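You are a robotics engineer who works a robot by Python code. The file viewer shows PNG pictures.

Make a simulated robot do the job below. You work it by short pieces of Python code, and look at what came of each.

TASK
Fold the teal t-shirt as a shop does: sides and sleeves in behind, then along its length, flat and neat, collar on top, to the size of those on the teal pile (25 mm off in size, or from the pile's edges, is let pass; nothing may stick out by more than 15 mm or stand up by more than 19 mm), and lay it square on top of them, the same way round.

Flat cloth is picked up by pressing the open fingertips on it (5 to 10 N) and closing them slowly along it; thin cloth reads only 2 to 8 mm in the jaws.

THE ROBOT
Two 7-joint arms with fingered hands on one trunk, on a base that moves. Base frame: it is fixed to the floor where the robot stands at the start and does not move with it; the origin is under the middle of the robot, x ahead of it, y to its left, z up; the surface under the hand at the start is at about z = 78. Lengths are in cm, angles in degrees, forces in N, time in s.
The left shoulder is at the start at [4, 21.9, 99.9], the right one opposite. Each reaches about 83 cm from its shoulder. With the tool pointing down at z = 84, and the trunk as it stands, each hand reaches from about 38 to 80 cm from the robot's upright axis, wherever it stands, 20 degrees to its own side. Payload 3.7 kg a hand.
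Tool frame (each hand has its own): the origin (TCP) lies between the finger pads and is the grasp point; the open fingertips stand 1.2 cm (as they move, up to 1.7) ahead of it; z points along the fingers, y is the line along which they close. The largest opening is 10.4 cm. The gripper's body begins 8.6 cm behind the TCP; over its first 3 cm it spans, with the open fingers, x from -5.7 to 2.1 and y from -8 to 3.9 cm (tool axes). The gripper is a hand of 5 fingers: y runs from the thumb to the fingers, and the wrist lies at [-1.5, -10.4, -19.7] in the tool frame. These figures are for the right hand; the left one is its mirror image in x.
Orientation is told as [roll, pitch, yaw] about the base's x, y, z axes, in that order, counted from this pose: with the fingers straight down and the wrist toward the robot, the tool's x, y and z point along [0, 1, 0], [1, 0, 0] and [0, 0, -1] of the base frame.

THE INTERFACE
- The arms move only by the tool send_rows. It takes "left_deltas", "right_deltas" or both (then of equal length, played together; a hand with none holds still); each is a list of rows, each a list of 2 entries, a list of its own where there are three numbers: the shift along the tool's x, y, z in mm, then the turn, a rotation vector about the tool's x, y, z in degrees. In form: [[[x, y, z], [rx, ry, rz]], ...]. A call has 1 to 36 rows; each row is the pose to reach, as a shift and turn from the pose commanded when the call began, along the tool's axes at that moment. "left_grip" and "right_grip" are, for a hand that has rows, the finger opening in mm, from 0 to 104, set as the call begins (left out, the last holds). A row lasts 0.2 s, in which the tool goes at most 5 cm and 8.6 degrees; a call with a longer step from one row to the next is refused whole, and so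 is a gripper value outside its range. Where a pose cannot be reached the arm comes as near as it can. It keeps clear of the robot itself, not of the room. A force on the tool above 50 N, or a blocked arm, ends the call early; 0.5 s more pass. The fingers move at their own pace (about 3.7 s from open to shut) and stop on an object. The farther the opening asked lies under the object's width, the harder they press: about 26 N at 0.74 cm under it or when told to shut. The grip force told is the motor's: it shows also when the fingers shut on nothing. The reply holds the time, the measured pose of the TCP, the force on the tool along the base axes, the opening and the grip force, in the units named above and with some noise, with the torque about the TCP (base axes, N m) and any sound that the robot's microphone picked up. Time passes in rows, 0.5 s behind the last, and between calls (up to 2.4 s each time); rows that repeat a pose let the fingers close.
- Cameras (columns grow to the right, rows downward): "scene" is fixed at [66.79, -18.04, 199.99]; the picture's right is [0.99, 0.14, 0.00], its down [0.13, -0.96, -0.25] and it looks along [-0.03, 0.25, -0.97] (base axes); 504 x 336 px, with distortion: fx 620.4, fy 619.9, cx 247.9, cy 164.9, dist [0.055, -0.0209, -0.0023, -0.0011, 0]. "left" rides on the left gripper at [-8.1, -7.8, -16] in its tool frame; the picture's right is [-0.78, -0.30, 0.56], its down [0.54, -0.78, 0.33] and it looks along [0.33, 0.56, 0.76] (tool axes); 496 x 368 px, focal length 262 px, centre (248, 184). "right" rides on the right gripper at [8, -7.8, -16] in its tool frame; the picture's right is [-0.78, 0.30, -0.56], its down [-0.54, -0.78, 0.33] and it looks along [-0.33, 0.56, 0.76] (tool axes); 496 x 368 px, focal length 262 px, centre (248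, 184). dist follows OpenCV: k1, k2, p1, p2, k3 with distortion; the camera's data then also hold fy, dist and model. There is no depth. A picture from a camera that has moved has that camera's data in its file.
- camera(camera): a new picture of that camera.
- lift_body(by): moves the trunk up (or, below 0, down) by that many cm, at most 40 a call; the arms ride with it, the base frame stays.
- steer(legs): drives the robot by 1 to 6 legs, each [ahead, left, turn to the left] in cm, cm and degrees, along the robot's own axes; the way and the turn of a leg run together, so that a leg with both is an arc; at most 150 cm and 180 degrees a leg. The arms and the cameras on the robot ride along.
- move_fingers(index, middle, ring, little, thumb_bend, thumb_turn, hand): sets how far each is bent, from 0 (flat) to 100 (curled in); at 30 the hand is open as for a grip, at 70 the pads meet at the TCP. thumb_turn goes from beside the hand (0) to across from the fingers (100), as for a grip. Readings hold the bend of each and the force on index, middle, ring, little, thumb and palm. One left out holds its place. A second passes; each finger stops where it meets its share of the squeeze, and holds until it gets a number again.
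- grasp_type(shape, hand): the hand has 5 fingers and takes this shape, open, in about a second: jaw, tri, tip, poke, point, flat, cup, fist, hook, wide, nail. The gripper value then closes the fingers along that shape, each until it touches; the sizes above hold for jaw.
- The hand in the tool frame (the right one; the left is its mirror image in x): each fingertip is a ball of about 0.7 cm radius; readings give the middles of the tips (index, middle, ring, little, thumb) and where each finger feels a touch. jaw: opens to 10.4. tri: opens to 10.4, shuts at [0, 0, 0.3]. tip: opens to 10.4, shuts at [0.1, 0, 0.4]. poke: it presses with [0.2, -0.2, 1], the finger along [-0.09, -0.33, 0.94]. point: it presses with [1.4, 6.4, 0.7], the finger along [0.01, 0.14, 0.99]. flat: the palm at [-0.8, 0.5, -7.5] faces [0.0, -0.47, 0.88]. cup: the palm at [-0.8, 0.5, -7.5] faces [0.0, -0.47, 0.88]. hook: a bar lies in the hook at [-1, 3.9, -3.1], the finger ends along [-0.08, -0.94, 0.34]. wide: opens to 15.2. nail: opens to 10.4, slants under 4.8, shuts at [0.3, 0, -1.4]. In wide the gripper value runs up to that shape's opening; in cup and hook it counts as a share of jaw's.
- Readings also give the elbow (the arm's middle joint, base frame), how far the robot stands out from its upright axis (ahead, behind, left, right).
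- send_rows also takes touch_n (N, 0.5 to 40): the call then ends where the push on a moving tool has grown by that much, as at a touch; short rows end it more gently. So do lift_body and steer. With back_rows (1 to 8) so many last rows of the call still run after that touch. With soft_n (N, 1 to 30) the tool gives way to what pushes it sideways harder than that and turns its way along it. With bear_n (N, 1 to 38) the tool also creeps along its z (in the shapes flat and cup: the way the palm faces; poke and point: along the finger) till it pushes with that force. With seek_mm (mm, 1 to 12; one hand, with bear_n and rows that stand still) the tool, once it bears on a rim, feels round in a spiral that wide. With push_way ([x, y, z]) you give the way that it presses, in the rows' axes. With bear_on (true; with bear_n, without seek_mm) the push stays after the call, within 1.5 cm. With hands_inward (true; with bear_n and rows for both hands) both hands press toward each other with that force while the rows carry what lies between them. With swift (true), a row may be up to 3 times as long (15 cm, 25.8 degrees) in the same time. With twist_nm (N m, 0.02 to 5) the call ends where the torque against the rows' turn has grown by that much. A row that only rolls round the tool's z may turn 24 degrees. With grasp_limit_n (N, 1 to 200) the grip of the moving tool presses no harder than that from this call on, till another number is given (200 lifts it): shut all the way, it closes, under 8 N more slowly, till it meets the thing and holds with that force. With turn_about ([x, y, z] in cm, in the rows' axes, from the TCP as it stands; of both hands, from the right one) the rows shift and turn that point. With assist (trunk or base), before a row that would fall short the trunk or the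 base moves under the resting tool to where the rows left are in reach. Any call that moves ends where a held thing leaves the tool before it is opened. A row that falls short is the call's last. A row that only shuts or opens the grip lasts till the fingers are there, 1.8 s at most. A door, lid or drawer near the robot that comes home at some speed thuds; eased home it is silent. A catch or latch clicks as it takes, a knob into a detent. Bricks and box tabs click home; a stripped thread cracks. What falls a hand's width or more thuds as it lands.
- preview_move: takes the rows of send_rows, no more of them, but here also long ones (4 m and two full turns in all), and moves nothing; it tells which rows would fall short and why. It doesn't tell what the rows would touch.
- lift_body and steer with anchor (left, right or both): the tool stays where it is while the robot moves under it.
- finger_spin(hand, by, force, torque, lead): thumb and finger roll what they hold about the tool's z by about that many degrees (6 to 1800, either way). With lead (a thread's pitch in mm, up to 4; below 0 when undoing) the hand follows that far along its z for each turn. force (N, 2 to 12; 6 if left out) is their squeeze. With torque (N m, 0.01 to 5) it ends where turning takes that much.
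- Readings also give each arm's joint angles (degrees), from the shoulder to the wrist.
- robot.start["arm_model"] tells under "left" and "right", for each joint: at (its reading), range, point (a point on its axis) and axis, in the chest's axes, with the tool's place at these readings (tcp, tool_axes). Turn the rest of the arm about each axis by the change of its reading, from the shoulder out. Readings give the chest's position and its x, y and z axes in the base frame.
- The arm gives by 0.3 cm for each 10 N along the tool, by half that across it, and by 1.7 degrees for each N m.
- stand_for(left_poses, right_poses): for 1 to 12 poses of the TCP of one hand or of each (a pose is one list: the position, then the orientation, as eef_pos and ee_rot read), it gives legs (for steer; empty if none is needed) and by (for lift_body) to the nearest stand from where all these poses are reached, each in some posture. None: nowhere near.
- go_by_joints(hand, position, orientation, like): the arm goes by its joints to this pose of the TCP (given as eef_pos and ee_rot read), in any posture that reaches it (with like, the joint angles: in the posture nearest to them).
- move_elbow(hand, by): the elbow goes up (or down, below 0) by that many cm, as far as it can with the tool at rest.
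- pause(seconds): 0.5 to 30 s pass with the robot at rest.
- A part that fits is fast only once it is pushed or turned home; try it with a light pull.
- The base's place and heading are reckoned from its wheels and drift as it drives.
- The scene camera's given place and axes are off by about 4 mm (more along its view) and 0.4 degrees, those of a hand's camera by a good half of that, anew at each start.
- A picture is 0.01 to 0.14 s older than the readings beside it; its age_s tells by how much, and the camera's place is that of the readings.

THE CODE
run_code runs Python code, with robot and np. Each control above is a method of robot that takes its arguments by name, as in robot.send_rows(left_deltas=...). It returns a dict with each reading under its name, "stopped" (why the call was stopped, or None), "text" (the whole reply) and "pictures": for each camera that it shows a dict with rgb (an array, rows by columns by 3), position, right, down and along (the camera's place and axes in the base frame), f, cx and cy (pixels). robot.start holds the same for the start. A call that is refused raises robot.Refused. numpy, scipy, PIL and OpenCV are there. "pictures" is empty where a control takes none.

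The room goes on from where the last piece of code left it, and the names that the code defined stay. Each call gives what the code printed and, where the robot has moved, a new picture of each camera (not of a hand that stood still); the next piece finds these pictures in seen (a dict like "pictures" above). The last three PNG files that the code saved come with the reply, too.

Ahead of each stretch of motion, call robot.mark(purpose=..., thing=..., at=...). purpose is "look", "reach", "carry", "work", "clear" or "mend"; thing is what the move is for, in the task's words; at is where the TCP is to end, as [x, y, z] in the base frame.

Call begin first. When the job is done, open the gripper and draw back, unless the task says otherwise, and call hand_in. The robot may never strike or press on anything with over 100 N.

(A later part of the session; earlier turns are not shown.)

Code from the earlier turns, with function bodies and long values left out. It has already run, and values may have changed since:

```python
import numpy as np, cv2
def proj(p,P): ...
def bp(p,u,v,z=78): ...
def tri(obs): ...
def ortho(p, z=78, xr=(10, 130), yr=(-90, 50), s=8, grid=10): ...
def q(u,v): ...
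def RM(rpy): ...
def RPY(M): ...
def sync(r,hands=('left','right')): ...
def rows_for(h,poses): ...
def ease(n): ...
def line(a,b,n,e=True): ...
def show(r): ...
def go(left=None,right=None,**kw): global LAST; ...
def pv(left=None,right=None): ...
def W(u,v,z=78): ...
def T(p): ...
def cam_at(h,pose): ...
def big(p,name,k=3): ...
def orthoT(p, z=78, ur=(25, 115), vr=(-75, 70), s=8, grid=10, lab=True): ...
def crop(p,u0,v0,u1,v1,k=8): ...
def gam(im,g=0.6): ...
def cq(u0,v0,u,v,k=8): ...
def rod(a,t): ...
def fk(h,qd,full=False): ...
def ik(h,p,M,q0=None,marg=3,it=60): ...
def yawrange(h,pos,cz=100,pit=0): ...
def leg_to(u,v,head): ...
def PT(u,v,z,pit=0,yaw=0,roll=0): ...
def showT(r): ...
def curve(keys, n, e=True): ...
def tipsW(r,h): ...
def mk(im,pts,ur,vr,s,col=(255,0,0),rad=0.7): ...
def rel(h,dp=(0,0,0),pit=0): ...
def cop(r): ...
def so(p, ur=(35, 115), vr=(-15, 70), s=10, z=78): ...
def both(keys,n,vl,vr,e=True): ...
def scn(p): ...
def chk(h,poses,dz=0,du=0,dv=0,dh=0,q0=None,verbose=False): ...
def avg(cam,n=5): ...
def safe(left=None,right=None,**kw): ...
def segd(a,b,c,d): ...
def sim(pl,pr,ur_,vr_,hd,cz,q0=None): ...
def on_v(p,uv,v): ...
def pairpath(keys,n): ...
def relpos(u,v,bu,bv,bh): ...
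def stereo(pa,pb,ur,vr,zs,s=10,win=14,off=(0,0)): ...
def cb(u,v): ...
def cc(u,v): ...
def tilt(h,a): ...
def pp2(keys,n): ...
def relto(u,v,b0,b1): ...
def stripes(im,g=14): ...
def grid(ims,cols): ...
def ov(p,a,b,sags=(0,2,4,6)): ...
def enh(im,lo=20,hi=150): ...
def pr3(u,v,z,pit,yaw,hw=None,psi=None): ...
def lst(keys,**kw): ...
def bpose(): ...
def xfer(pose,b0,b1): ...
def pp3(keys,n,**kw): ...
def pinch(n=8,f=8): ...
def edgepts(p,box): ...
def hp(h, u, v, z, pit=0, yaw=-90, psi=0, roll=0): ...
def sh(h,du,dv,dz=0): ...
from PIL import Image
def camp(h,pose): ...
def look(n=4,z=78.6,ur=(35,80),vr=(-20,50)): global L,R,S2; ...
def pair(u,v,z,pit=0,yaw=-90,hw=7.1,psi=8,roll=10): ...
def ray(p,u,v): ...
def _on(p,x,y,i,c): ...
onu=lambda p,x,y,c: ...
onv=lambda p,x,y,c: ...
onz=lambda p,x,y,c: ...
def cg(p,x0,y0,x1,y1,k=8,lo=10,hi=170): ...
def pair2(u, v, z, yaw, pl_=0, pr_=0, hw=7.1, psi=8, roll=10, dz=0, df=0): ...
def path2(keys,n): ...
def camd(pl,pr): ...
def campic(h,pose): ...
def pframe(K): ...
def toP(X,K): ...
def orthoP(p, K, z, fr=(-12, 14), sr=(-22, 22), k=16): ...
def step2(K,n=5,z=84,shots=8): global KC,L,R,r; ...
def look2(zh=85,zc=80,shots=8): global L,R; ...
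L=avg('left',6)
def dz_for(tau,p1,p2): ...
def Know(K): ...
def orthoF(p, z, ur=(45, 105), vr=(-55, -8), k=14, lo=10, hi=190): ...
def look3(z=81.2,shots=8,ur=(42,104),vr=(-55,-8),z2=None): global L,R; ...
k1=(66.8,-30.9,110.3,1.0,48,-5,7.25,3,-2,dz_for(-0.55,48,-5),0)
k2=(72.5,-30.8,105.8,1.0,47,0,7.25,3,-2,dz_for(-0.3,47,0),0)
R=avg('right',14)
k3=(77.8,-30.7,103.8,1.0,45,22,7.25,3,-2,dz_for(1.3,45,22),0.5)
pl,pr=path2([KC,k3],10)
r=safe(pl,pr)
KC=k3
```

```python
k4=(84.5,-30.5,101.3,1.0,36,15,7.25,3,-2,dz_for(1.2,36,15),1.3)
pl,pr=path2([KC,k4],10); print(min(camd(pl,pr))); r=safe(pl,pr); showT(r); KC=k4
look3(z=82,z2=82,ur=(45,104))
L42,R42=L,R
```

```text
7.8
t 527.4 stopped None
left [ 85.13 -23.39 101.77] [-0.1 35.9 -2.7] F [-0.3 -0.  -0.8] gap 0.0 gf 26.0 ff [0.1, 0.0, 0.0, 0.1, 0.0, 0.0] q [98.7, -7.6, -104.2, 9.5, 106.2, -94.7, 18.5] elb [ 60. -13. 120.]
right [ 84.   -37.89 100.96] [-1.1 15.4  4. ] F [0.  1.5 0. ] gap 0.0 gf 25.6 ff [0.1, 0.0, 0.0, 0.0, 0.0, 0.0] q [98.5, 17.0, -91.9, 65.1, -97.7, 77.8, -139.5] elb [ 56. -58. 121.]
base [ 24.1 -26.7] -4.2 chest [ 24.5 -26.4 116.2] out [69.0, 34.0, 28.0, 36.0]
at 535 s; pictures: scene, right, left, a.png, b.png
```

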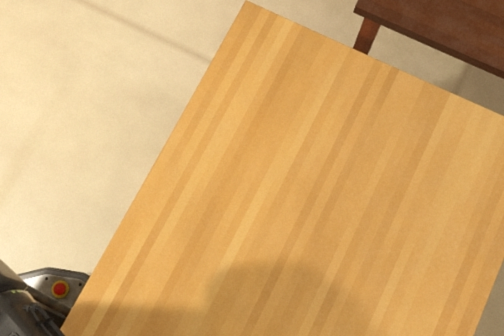

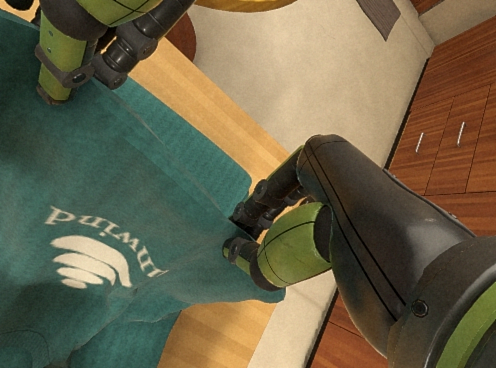

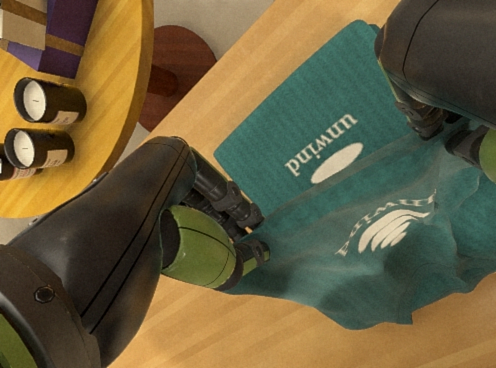

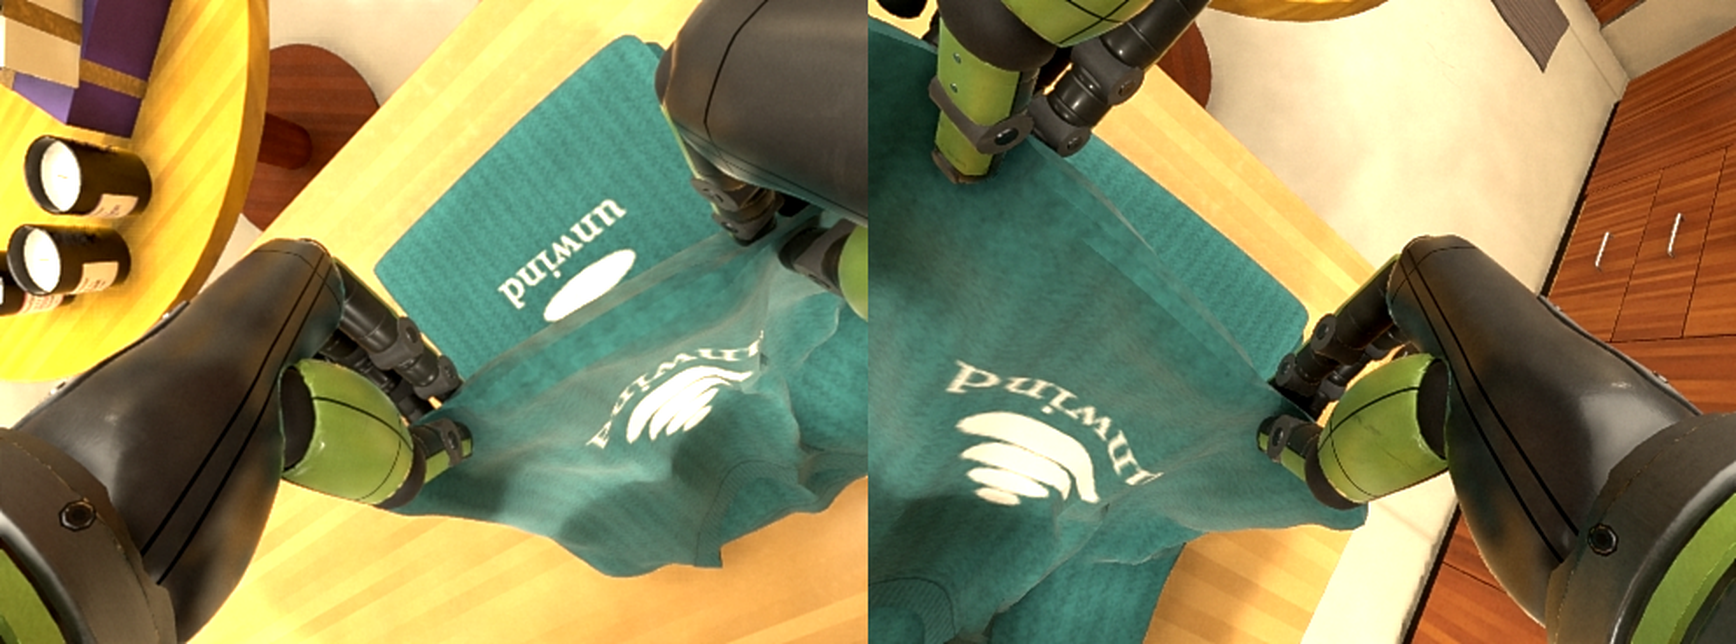

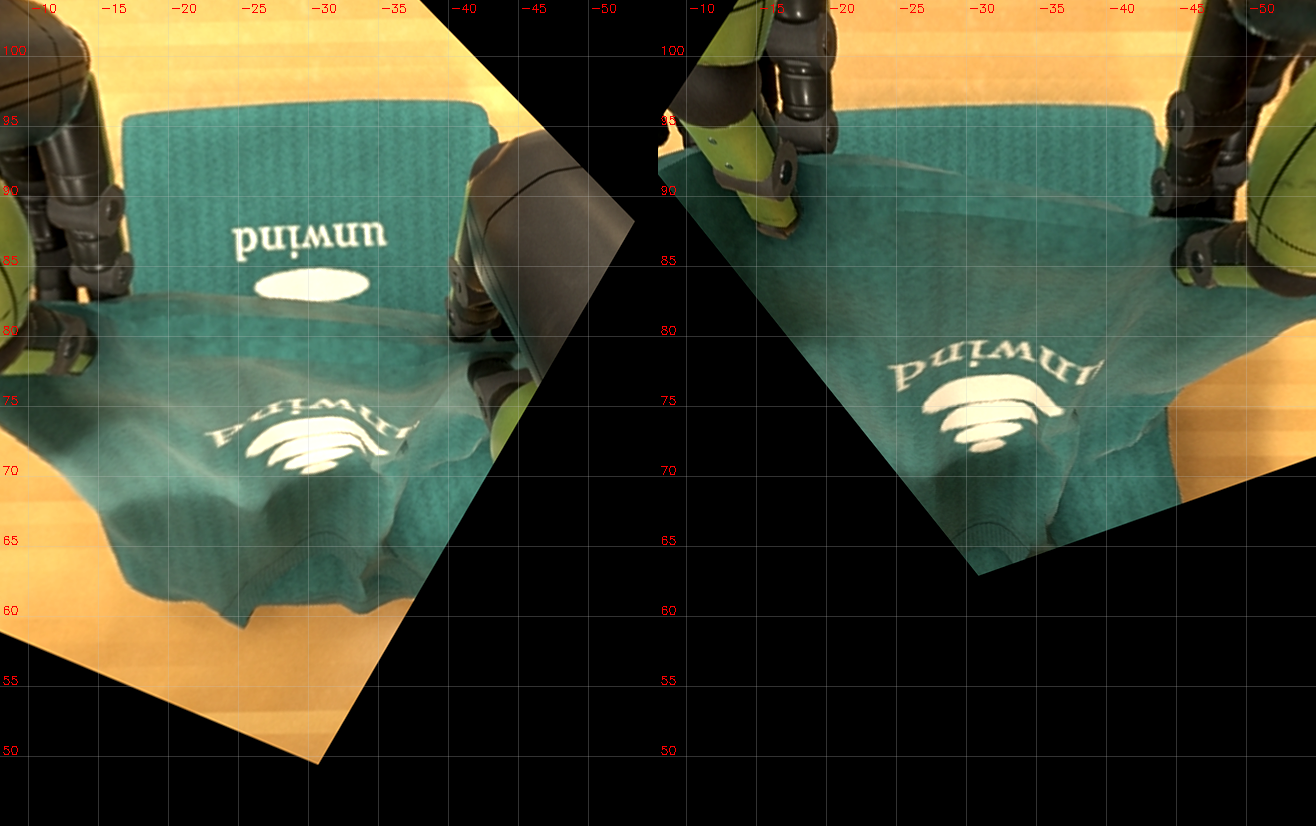

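```python
L=avg('left',14); R=avg('right',14)
Image.fromarray(cg(L,290,150,496,345,6,8,110)).save('a.png')
Image.fromarray(cg(R,0,230,220,368,7,8,110)).save('b.png')
print(T(L['position']),T(R['position']))
```

```text
[ 87.82476647 -31.51397935 119.26      ] [ 80.02986215 -29.63963501 118.21      ]
at 540 s; pictures: a.png, b.png
```

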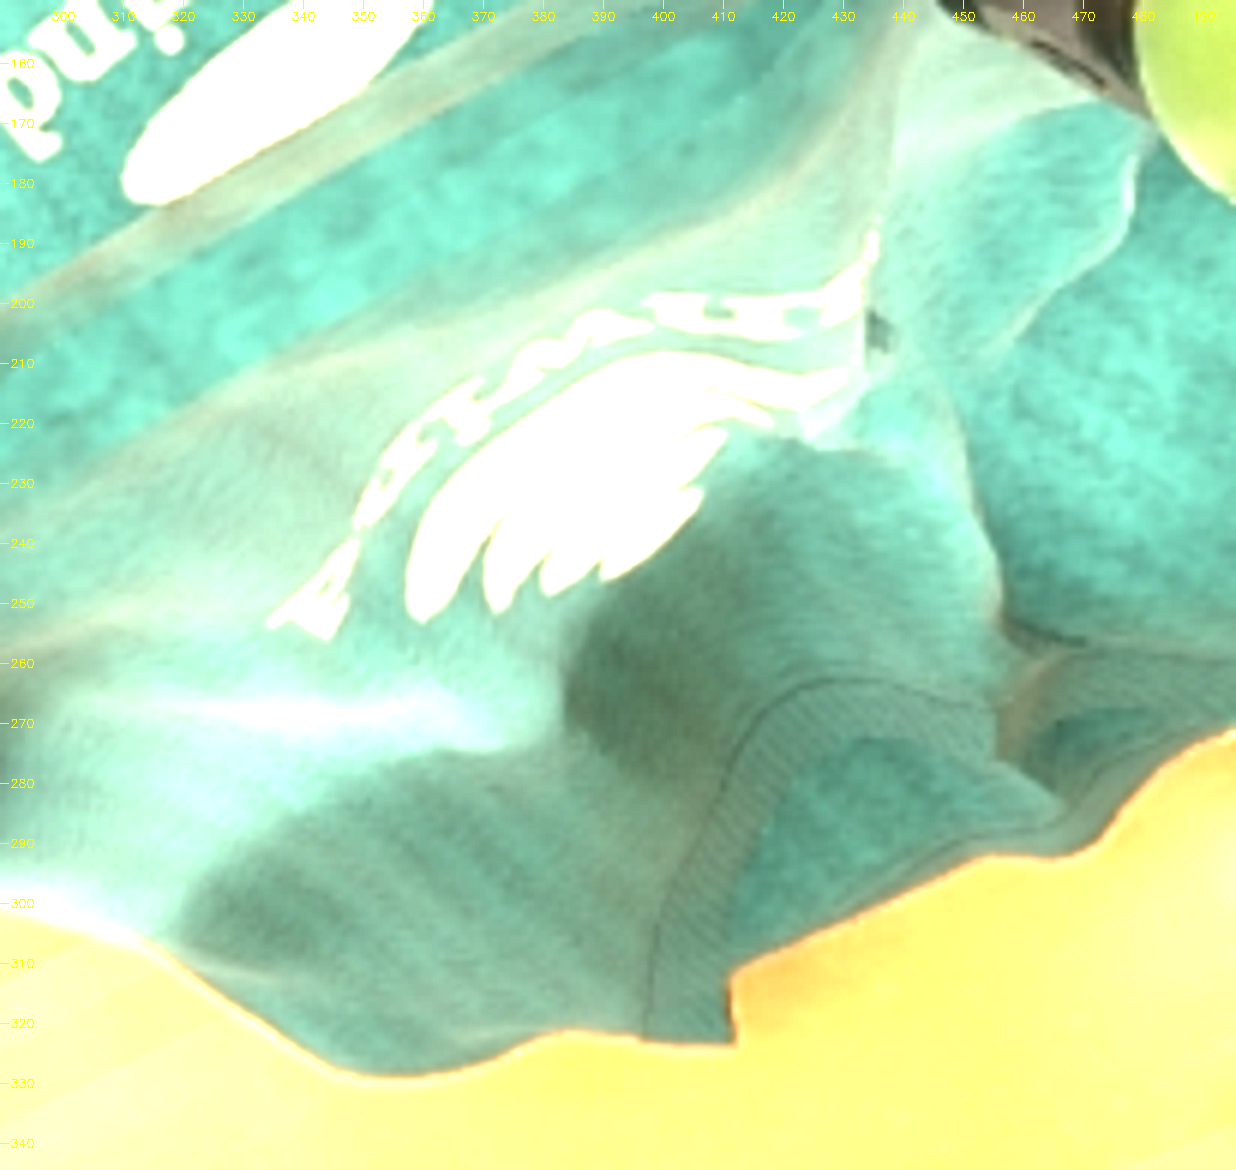

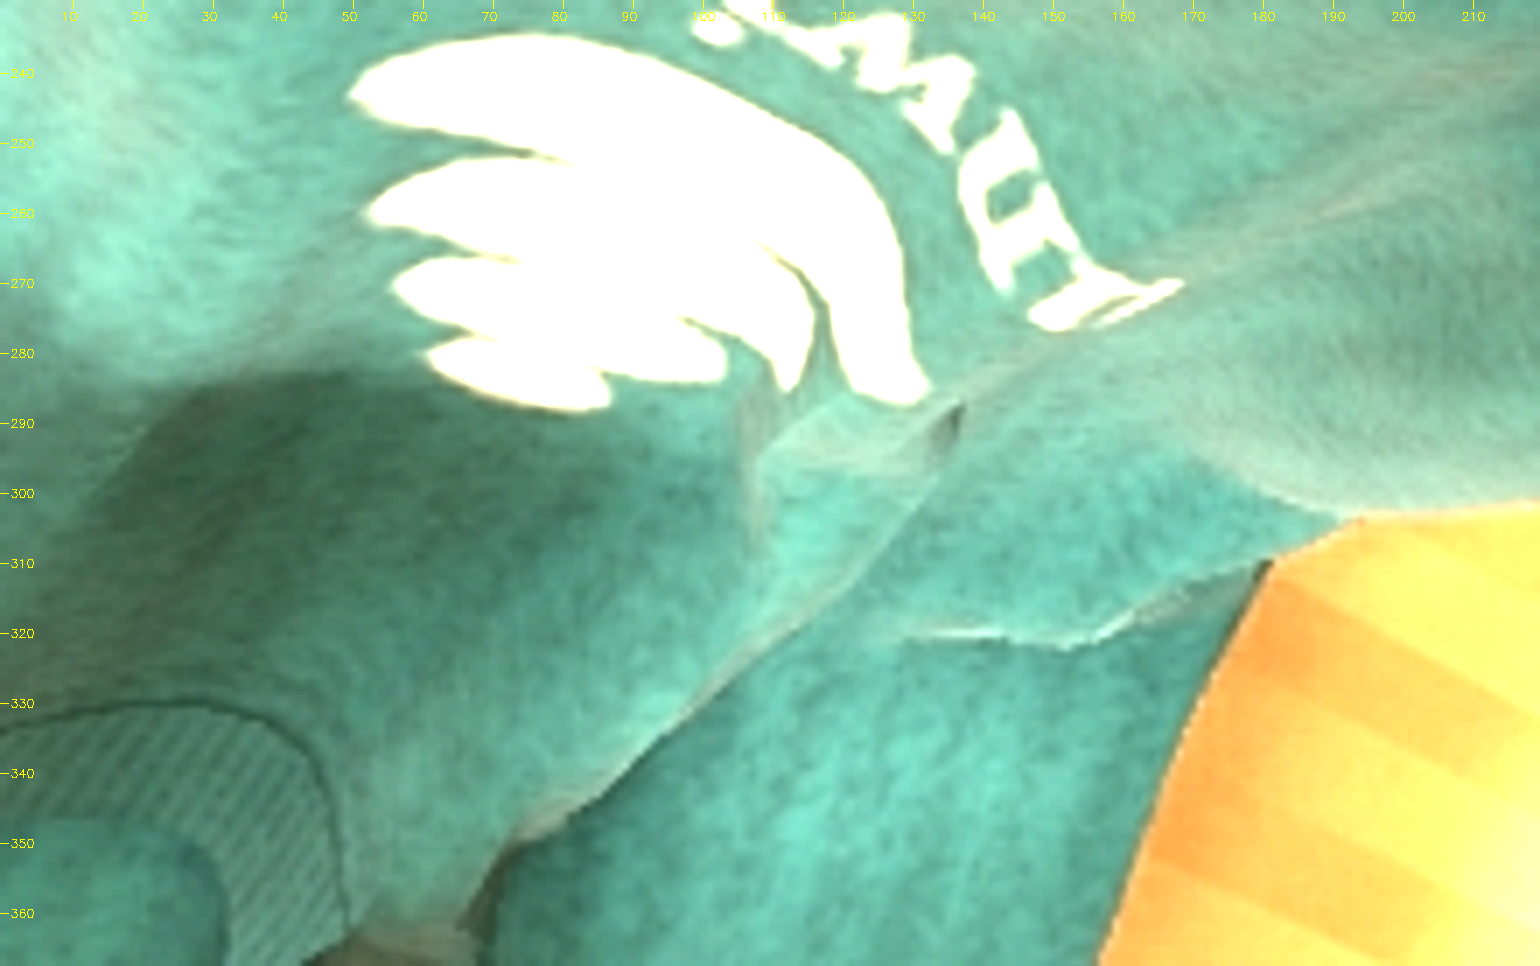

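```python
k5=(86.0,-30.5,102.2,1.0,31,9,7.25,3,-2,dz_for(1.2,31,9),0.5)
pl,pr=path2([KC,k5],6); print(min(camd(pl,pr))); r=safe(pl,pr); showT(r); KC=k5
look3(z=82,z2=82,ur=(45,104),shots=10)
L43,R43=L,R
Image.fromarray(cg(L,280,160,496,368,5,8,130)).save('c.png')
```

```text
7.6
t 542.1 stopped None
left [ 86.14 -23.25 102.59] [ 0.  30.9 -2.3] F [-0.1 -0.3 -1. ] gap 0.0 gf 26.4 ff [0.2, 0.0, 0.1, 0.0, 0.1, 0.0] q [99.6, 0.7, -95.1, 26.8, 95.8, -90.7, 27.9] elb [ 61.  -9. 122.]
right [ 85.88 -37.84 101.91] [-1.5  9.1  3.9] F [ 0.   1.4 -0.1] gap 0.0 gf 26.0 ff [0.1, 0.0, 0.1, 0.1, 0.0, 0.0] q [98.9, 17.7, -92.6, 66.9, -102.1, 73.3, -137.3] elb [ 56. -58. 121.]
base [ 24.1 -26.7] -4.2 chest [ 24.5 -26.3 116.6] out [70.0, 34.0, 27.0, 36.0]
at 543 s; pictures: scene, right, left, a.png, b.png, c.png
```

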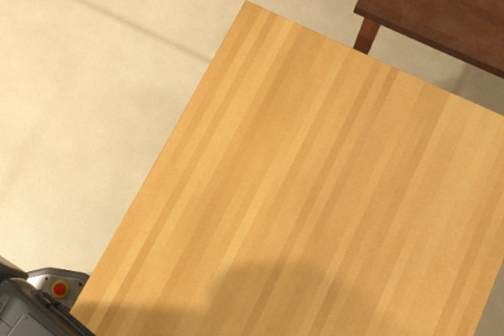

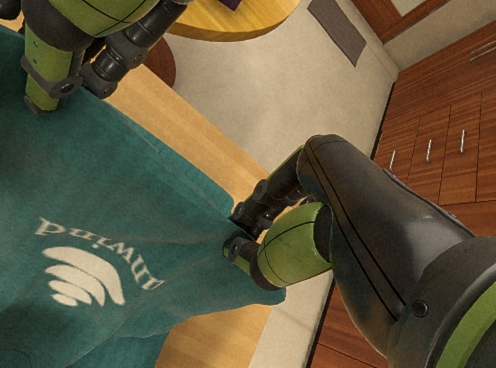

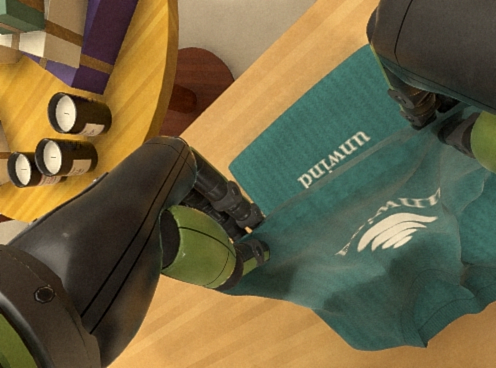

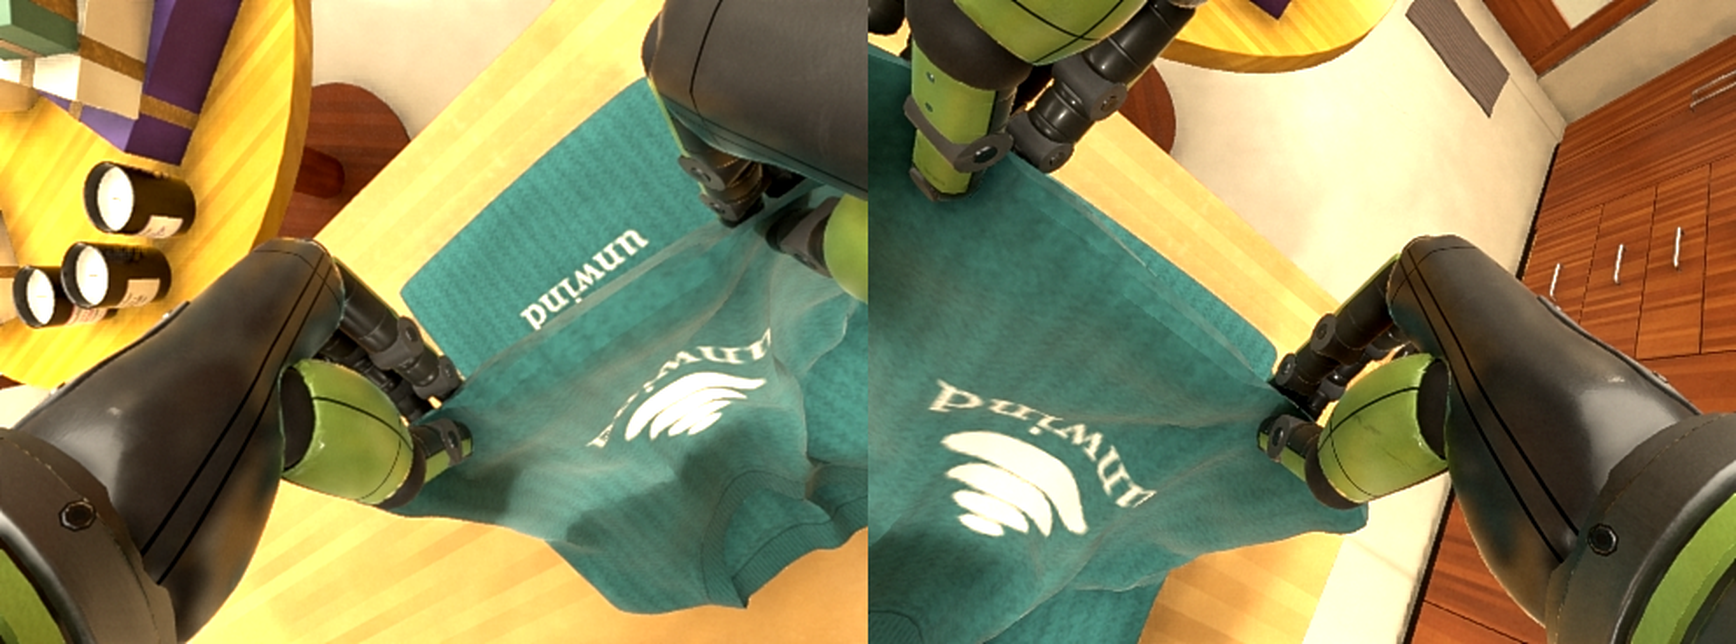

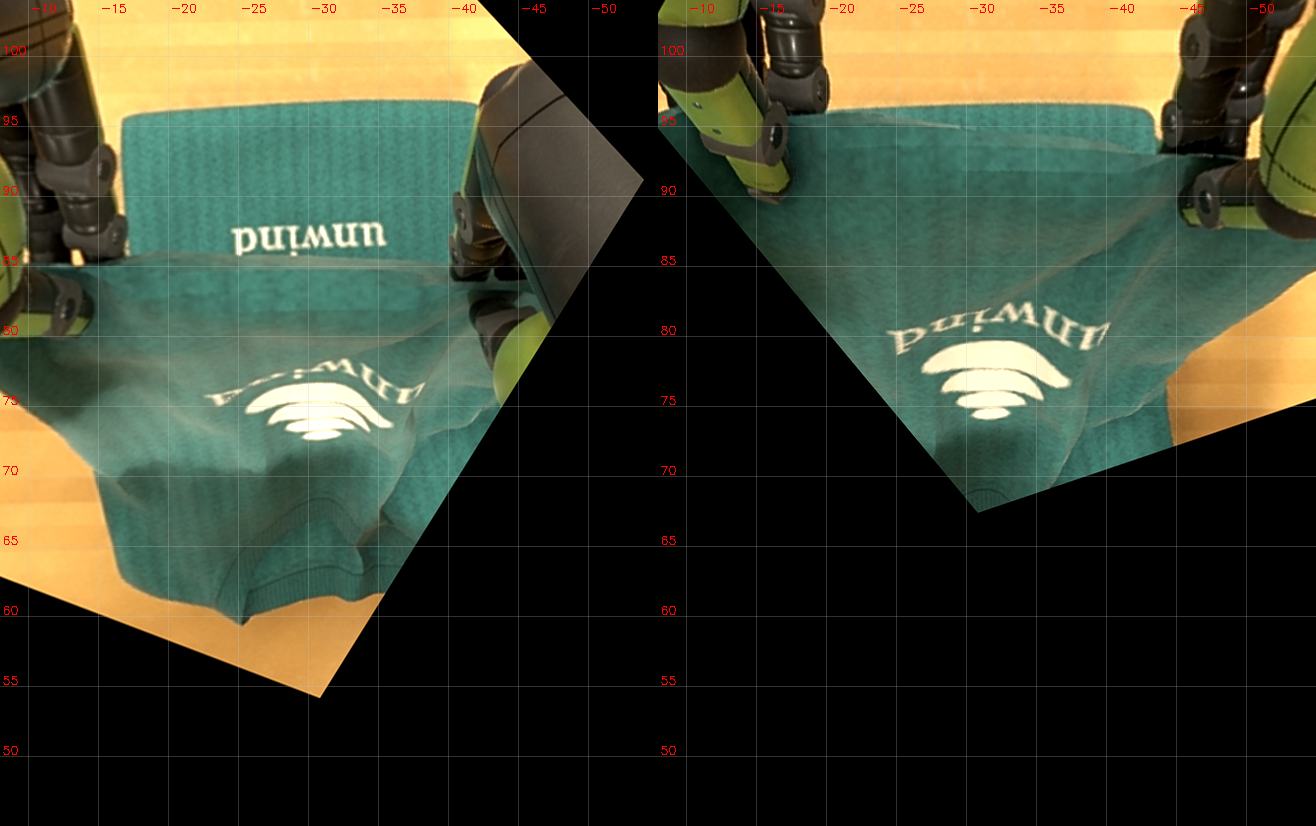

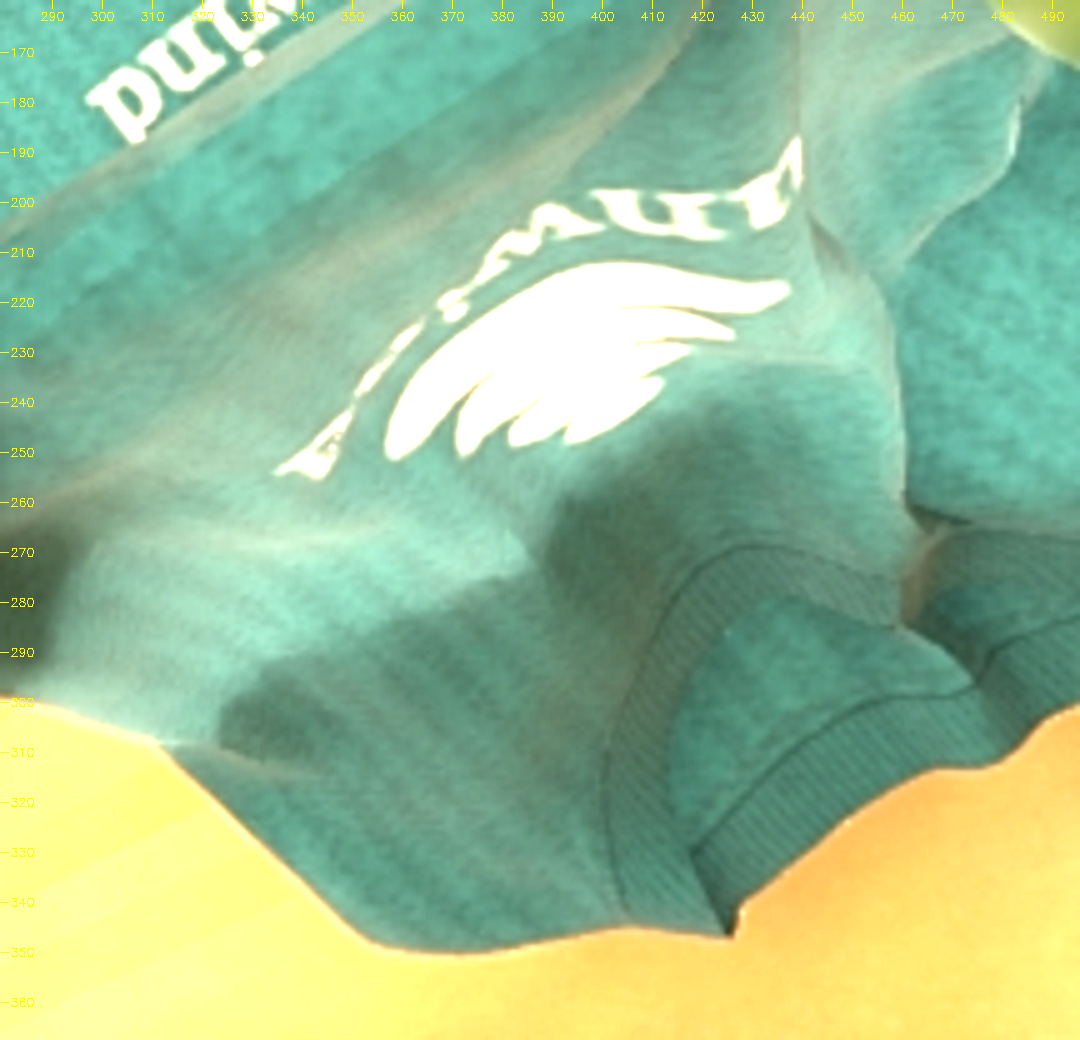

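```python
import linecache,re
ks=sorted([k for k in linecache.cache if re.fullmatch(r'code\d+',k)],key=lambda s:int(s[4:]))
print(len(ks),ks[:3],ks[-3:])
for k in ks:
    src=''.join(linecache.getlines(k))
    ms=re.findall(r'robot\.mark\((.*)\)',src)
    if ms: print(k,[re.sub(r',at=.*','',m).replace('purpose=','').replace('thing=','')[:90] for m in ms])
```

```text
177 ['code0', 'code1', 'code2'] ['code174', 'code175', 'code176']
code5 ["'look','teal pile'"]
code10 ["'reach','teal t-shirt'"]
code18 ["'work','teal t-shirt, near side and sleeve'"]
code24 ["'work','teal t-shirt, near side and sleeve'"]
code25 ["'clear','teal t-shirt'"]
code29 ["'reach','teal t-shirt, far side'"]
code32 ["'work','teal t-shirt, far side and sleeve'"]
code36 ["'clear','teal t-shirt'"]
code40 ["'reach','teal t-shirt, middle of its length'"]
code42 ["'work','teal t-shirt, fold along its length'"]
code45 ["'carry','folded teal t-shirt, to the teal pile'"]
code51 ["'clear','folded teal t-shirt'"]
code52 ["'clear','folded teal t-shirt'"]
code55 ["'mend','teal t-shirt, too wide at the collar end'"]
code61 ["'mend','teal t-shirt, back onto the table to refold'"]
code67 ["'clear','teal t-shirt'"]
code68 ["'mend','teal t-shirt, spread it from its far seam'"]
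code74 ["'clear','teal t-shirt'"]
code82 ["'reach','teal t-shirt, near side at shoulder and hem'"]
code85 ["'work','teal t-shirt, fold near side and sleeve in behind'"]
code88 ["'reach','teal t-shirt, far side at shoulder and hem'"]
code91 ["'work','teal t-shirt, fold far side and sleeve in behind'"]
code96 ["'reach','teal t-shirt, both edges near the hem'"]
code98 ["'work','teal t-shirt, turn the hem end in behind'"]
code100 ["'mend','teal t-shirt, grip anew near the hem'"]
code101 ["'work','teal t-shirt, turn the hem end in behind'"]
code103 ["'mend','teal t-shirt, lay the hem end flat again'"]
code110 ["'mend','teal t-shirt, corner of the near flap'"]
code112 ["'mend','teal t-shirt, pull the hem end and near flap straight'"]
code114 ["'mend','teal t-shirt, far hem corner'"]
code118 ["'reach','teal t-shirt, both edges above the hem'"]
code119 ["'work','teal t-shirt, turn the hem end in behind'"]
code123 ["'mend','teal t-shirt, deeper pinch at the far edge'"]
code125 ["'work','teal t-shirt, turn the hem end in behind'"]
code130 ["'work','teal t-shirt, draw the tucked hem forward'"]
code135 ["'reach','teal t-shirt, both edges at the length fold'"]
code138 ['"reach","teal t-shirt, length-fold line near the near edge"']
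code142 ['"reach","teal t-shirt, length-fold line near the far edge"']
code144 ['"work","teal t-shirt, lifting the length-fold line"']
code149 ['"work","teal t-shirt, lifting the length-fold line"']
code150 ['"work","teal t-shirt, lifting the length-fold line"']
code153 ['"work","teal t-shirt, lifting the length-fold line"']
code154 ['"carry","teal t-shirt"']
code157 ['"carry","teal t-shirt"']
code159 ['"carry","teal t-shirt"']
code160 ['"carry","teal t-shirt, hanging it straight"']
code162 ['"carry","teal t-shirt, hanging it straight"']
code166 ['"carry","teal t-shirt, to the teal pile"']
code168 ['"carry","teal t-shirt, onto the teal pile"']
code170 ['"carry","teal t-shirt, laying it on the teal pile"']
at 543 s; pictures: none, as the robot has not moved
```

```python
def getsc(d):
    if 'rgb' in d: return d if d['rgb'].shape[1]==504 else None
    return d.get('scene')
ims=[]
for nm in ['S0','S3','S4','S5','S6','S7','S8','S9','S10','S11','S12','S21','S22','S23','S25','S26','S27','S28','S29','A1','A2','A3','A4','A5','A6','A7','A8','A9','A10','A11','A12','A13','A14','A15','A16','A17']:
    p=getsc(globals()[nm])
    if p is None: continue
    im=p['rgb'].copy(); cv2.putText(im,nm,(440,20),0,0.7,(255,255,255),2); ims.append(im)
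print(len(ims))
while len(ims)%16: ims.append(np.zeros_like(ims[0]))
for j,n in enumerate('abc'):
    if ims[j*16:(j+1)*16]: Image.fromarray(grid(ims[j*16:(j+1)*16],4)).save(n+'.png')
```

```text
30
at 543 s; pictures: none, as the robot has not moved
```

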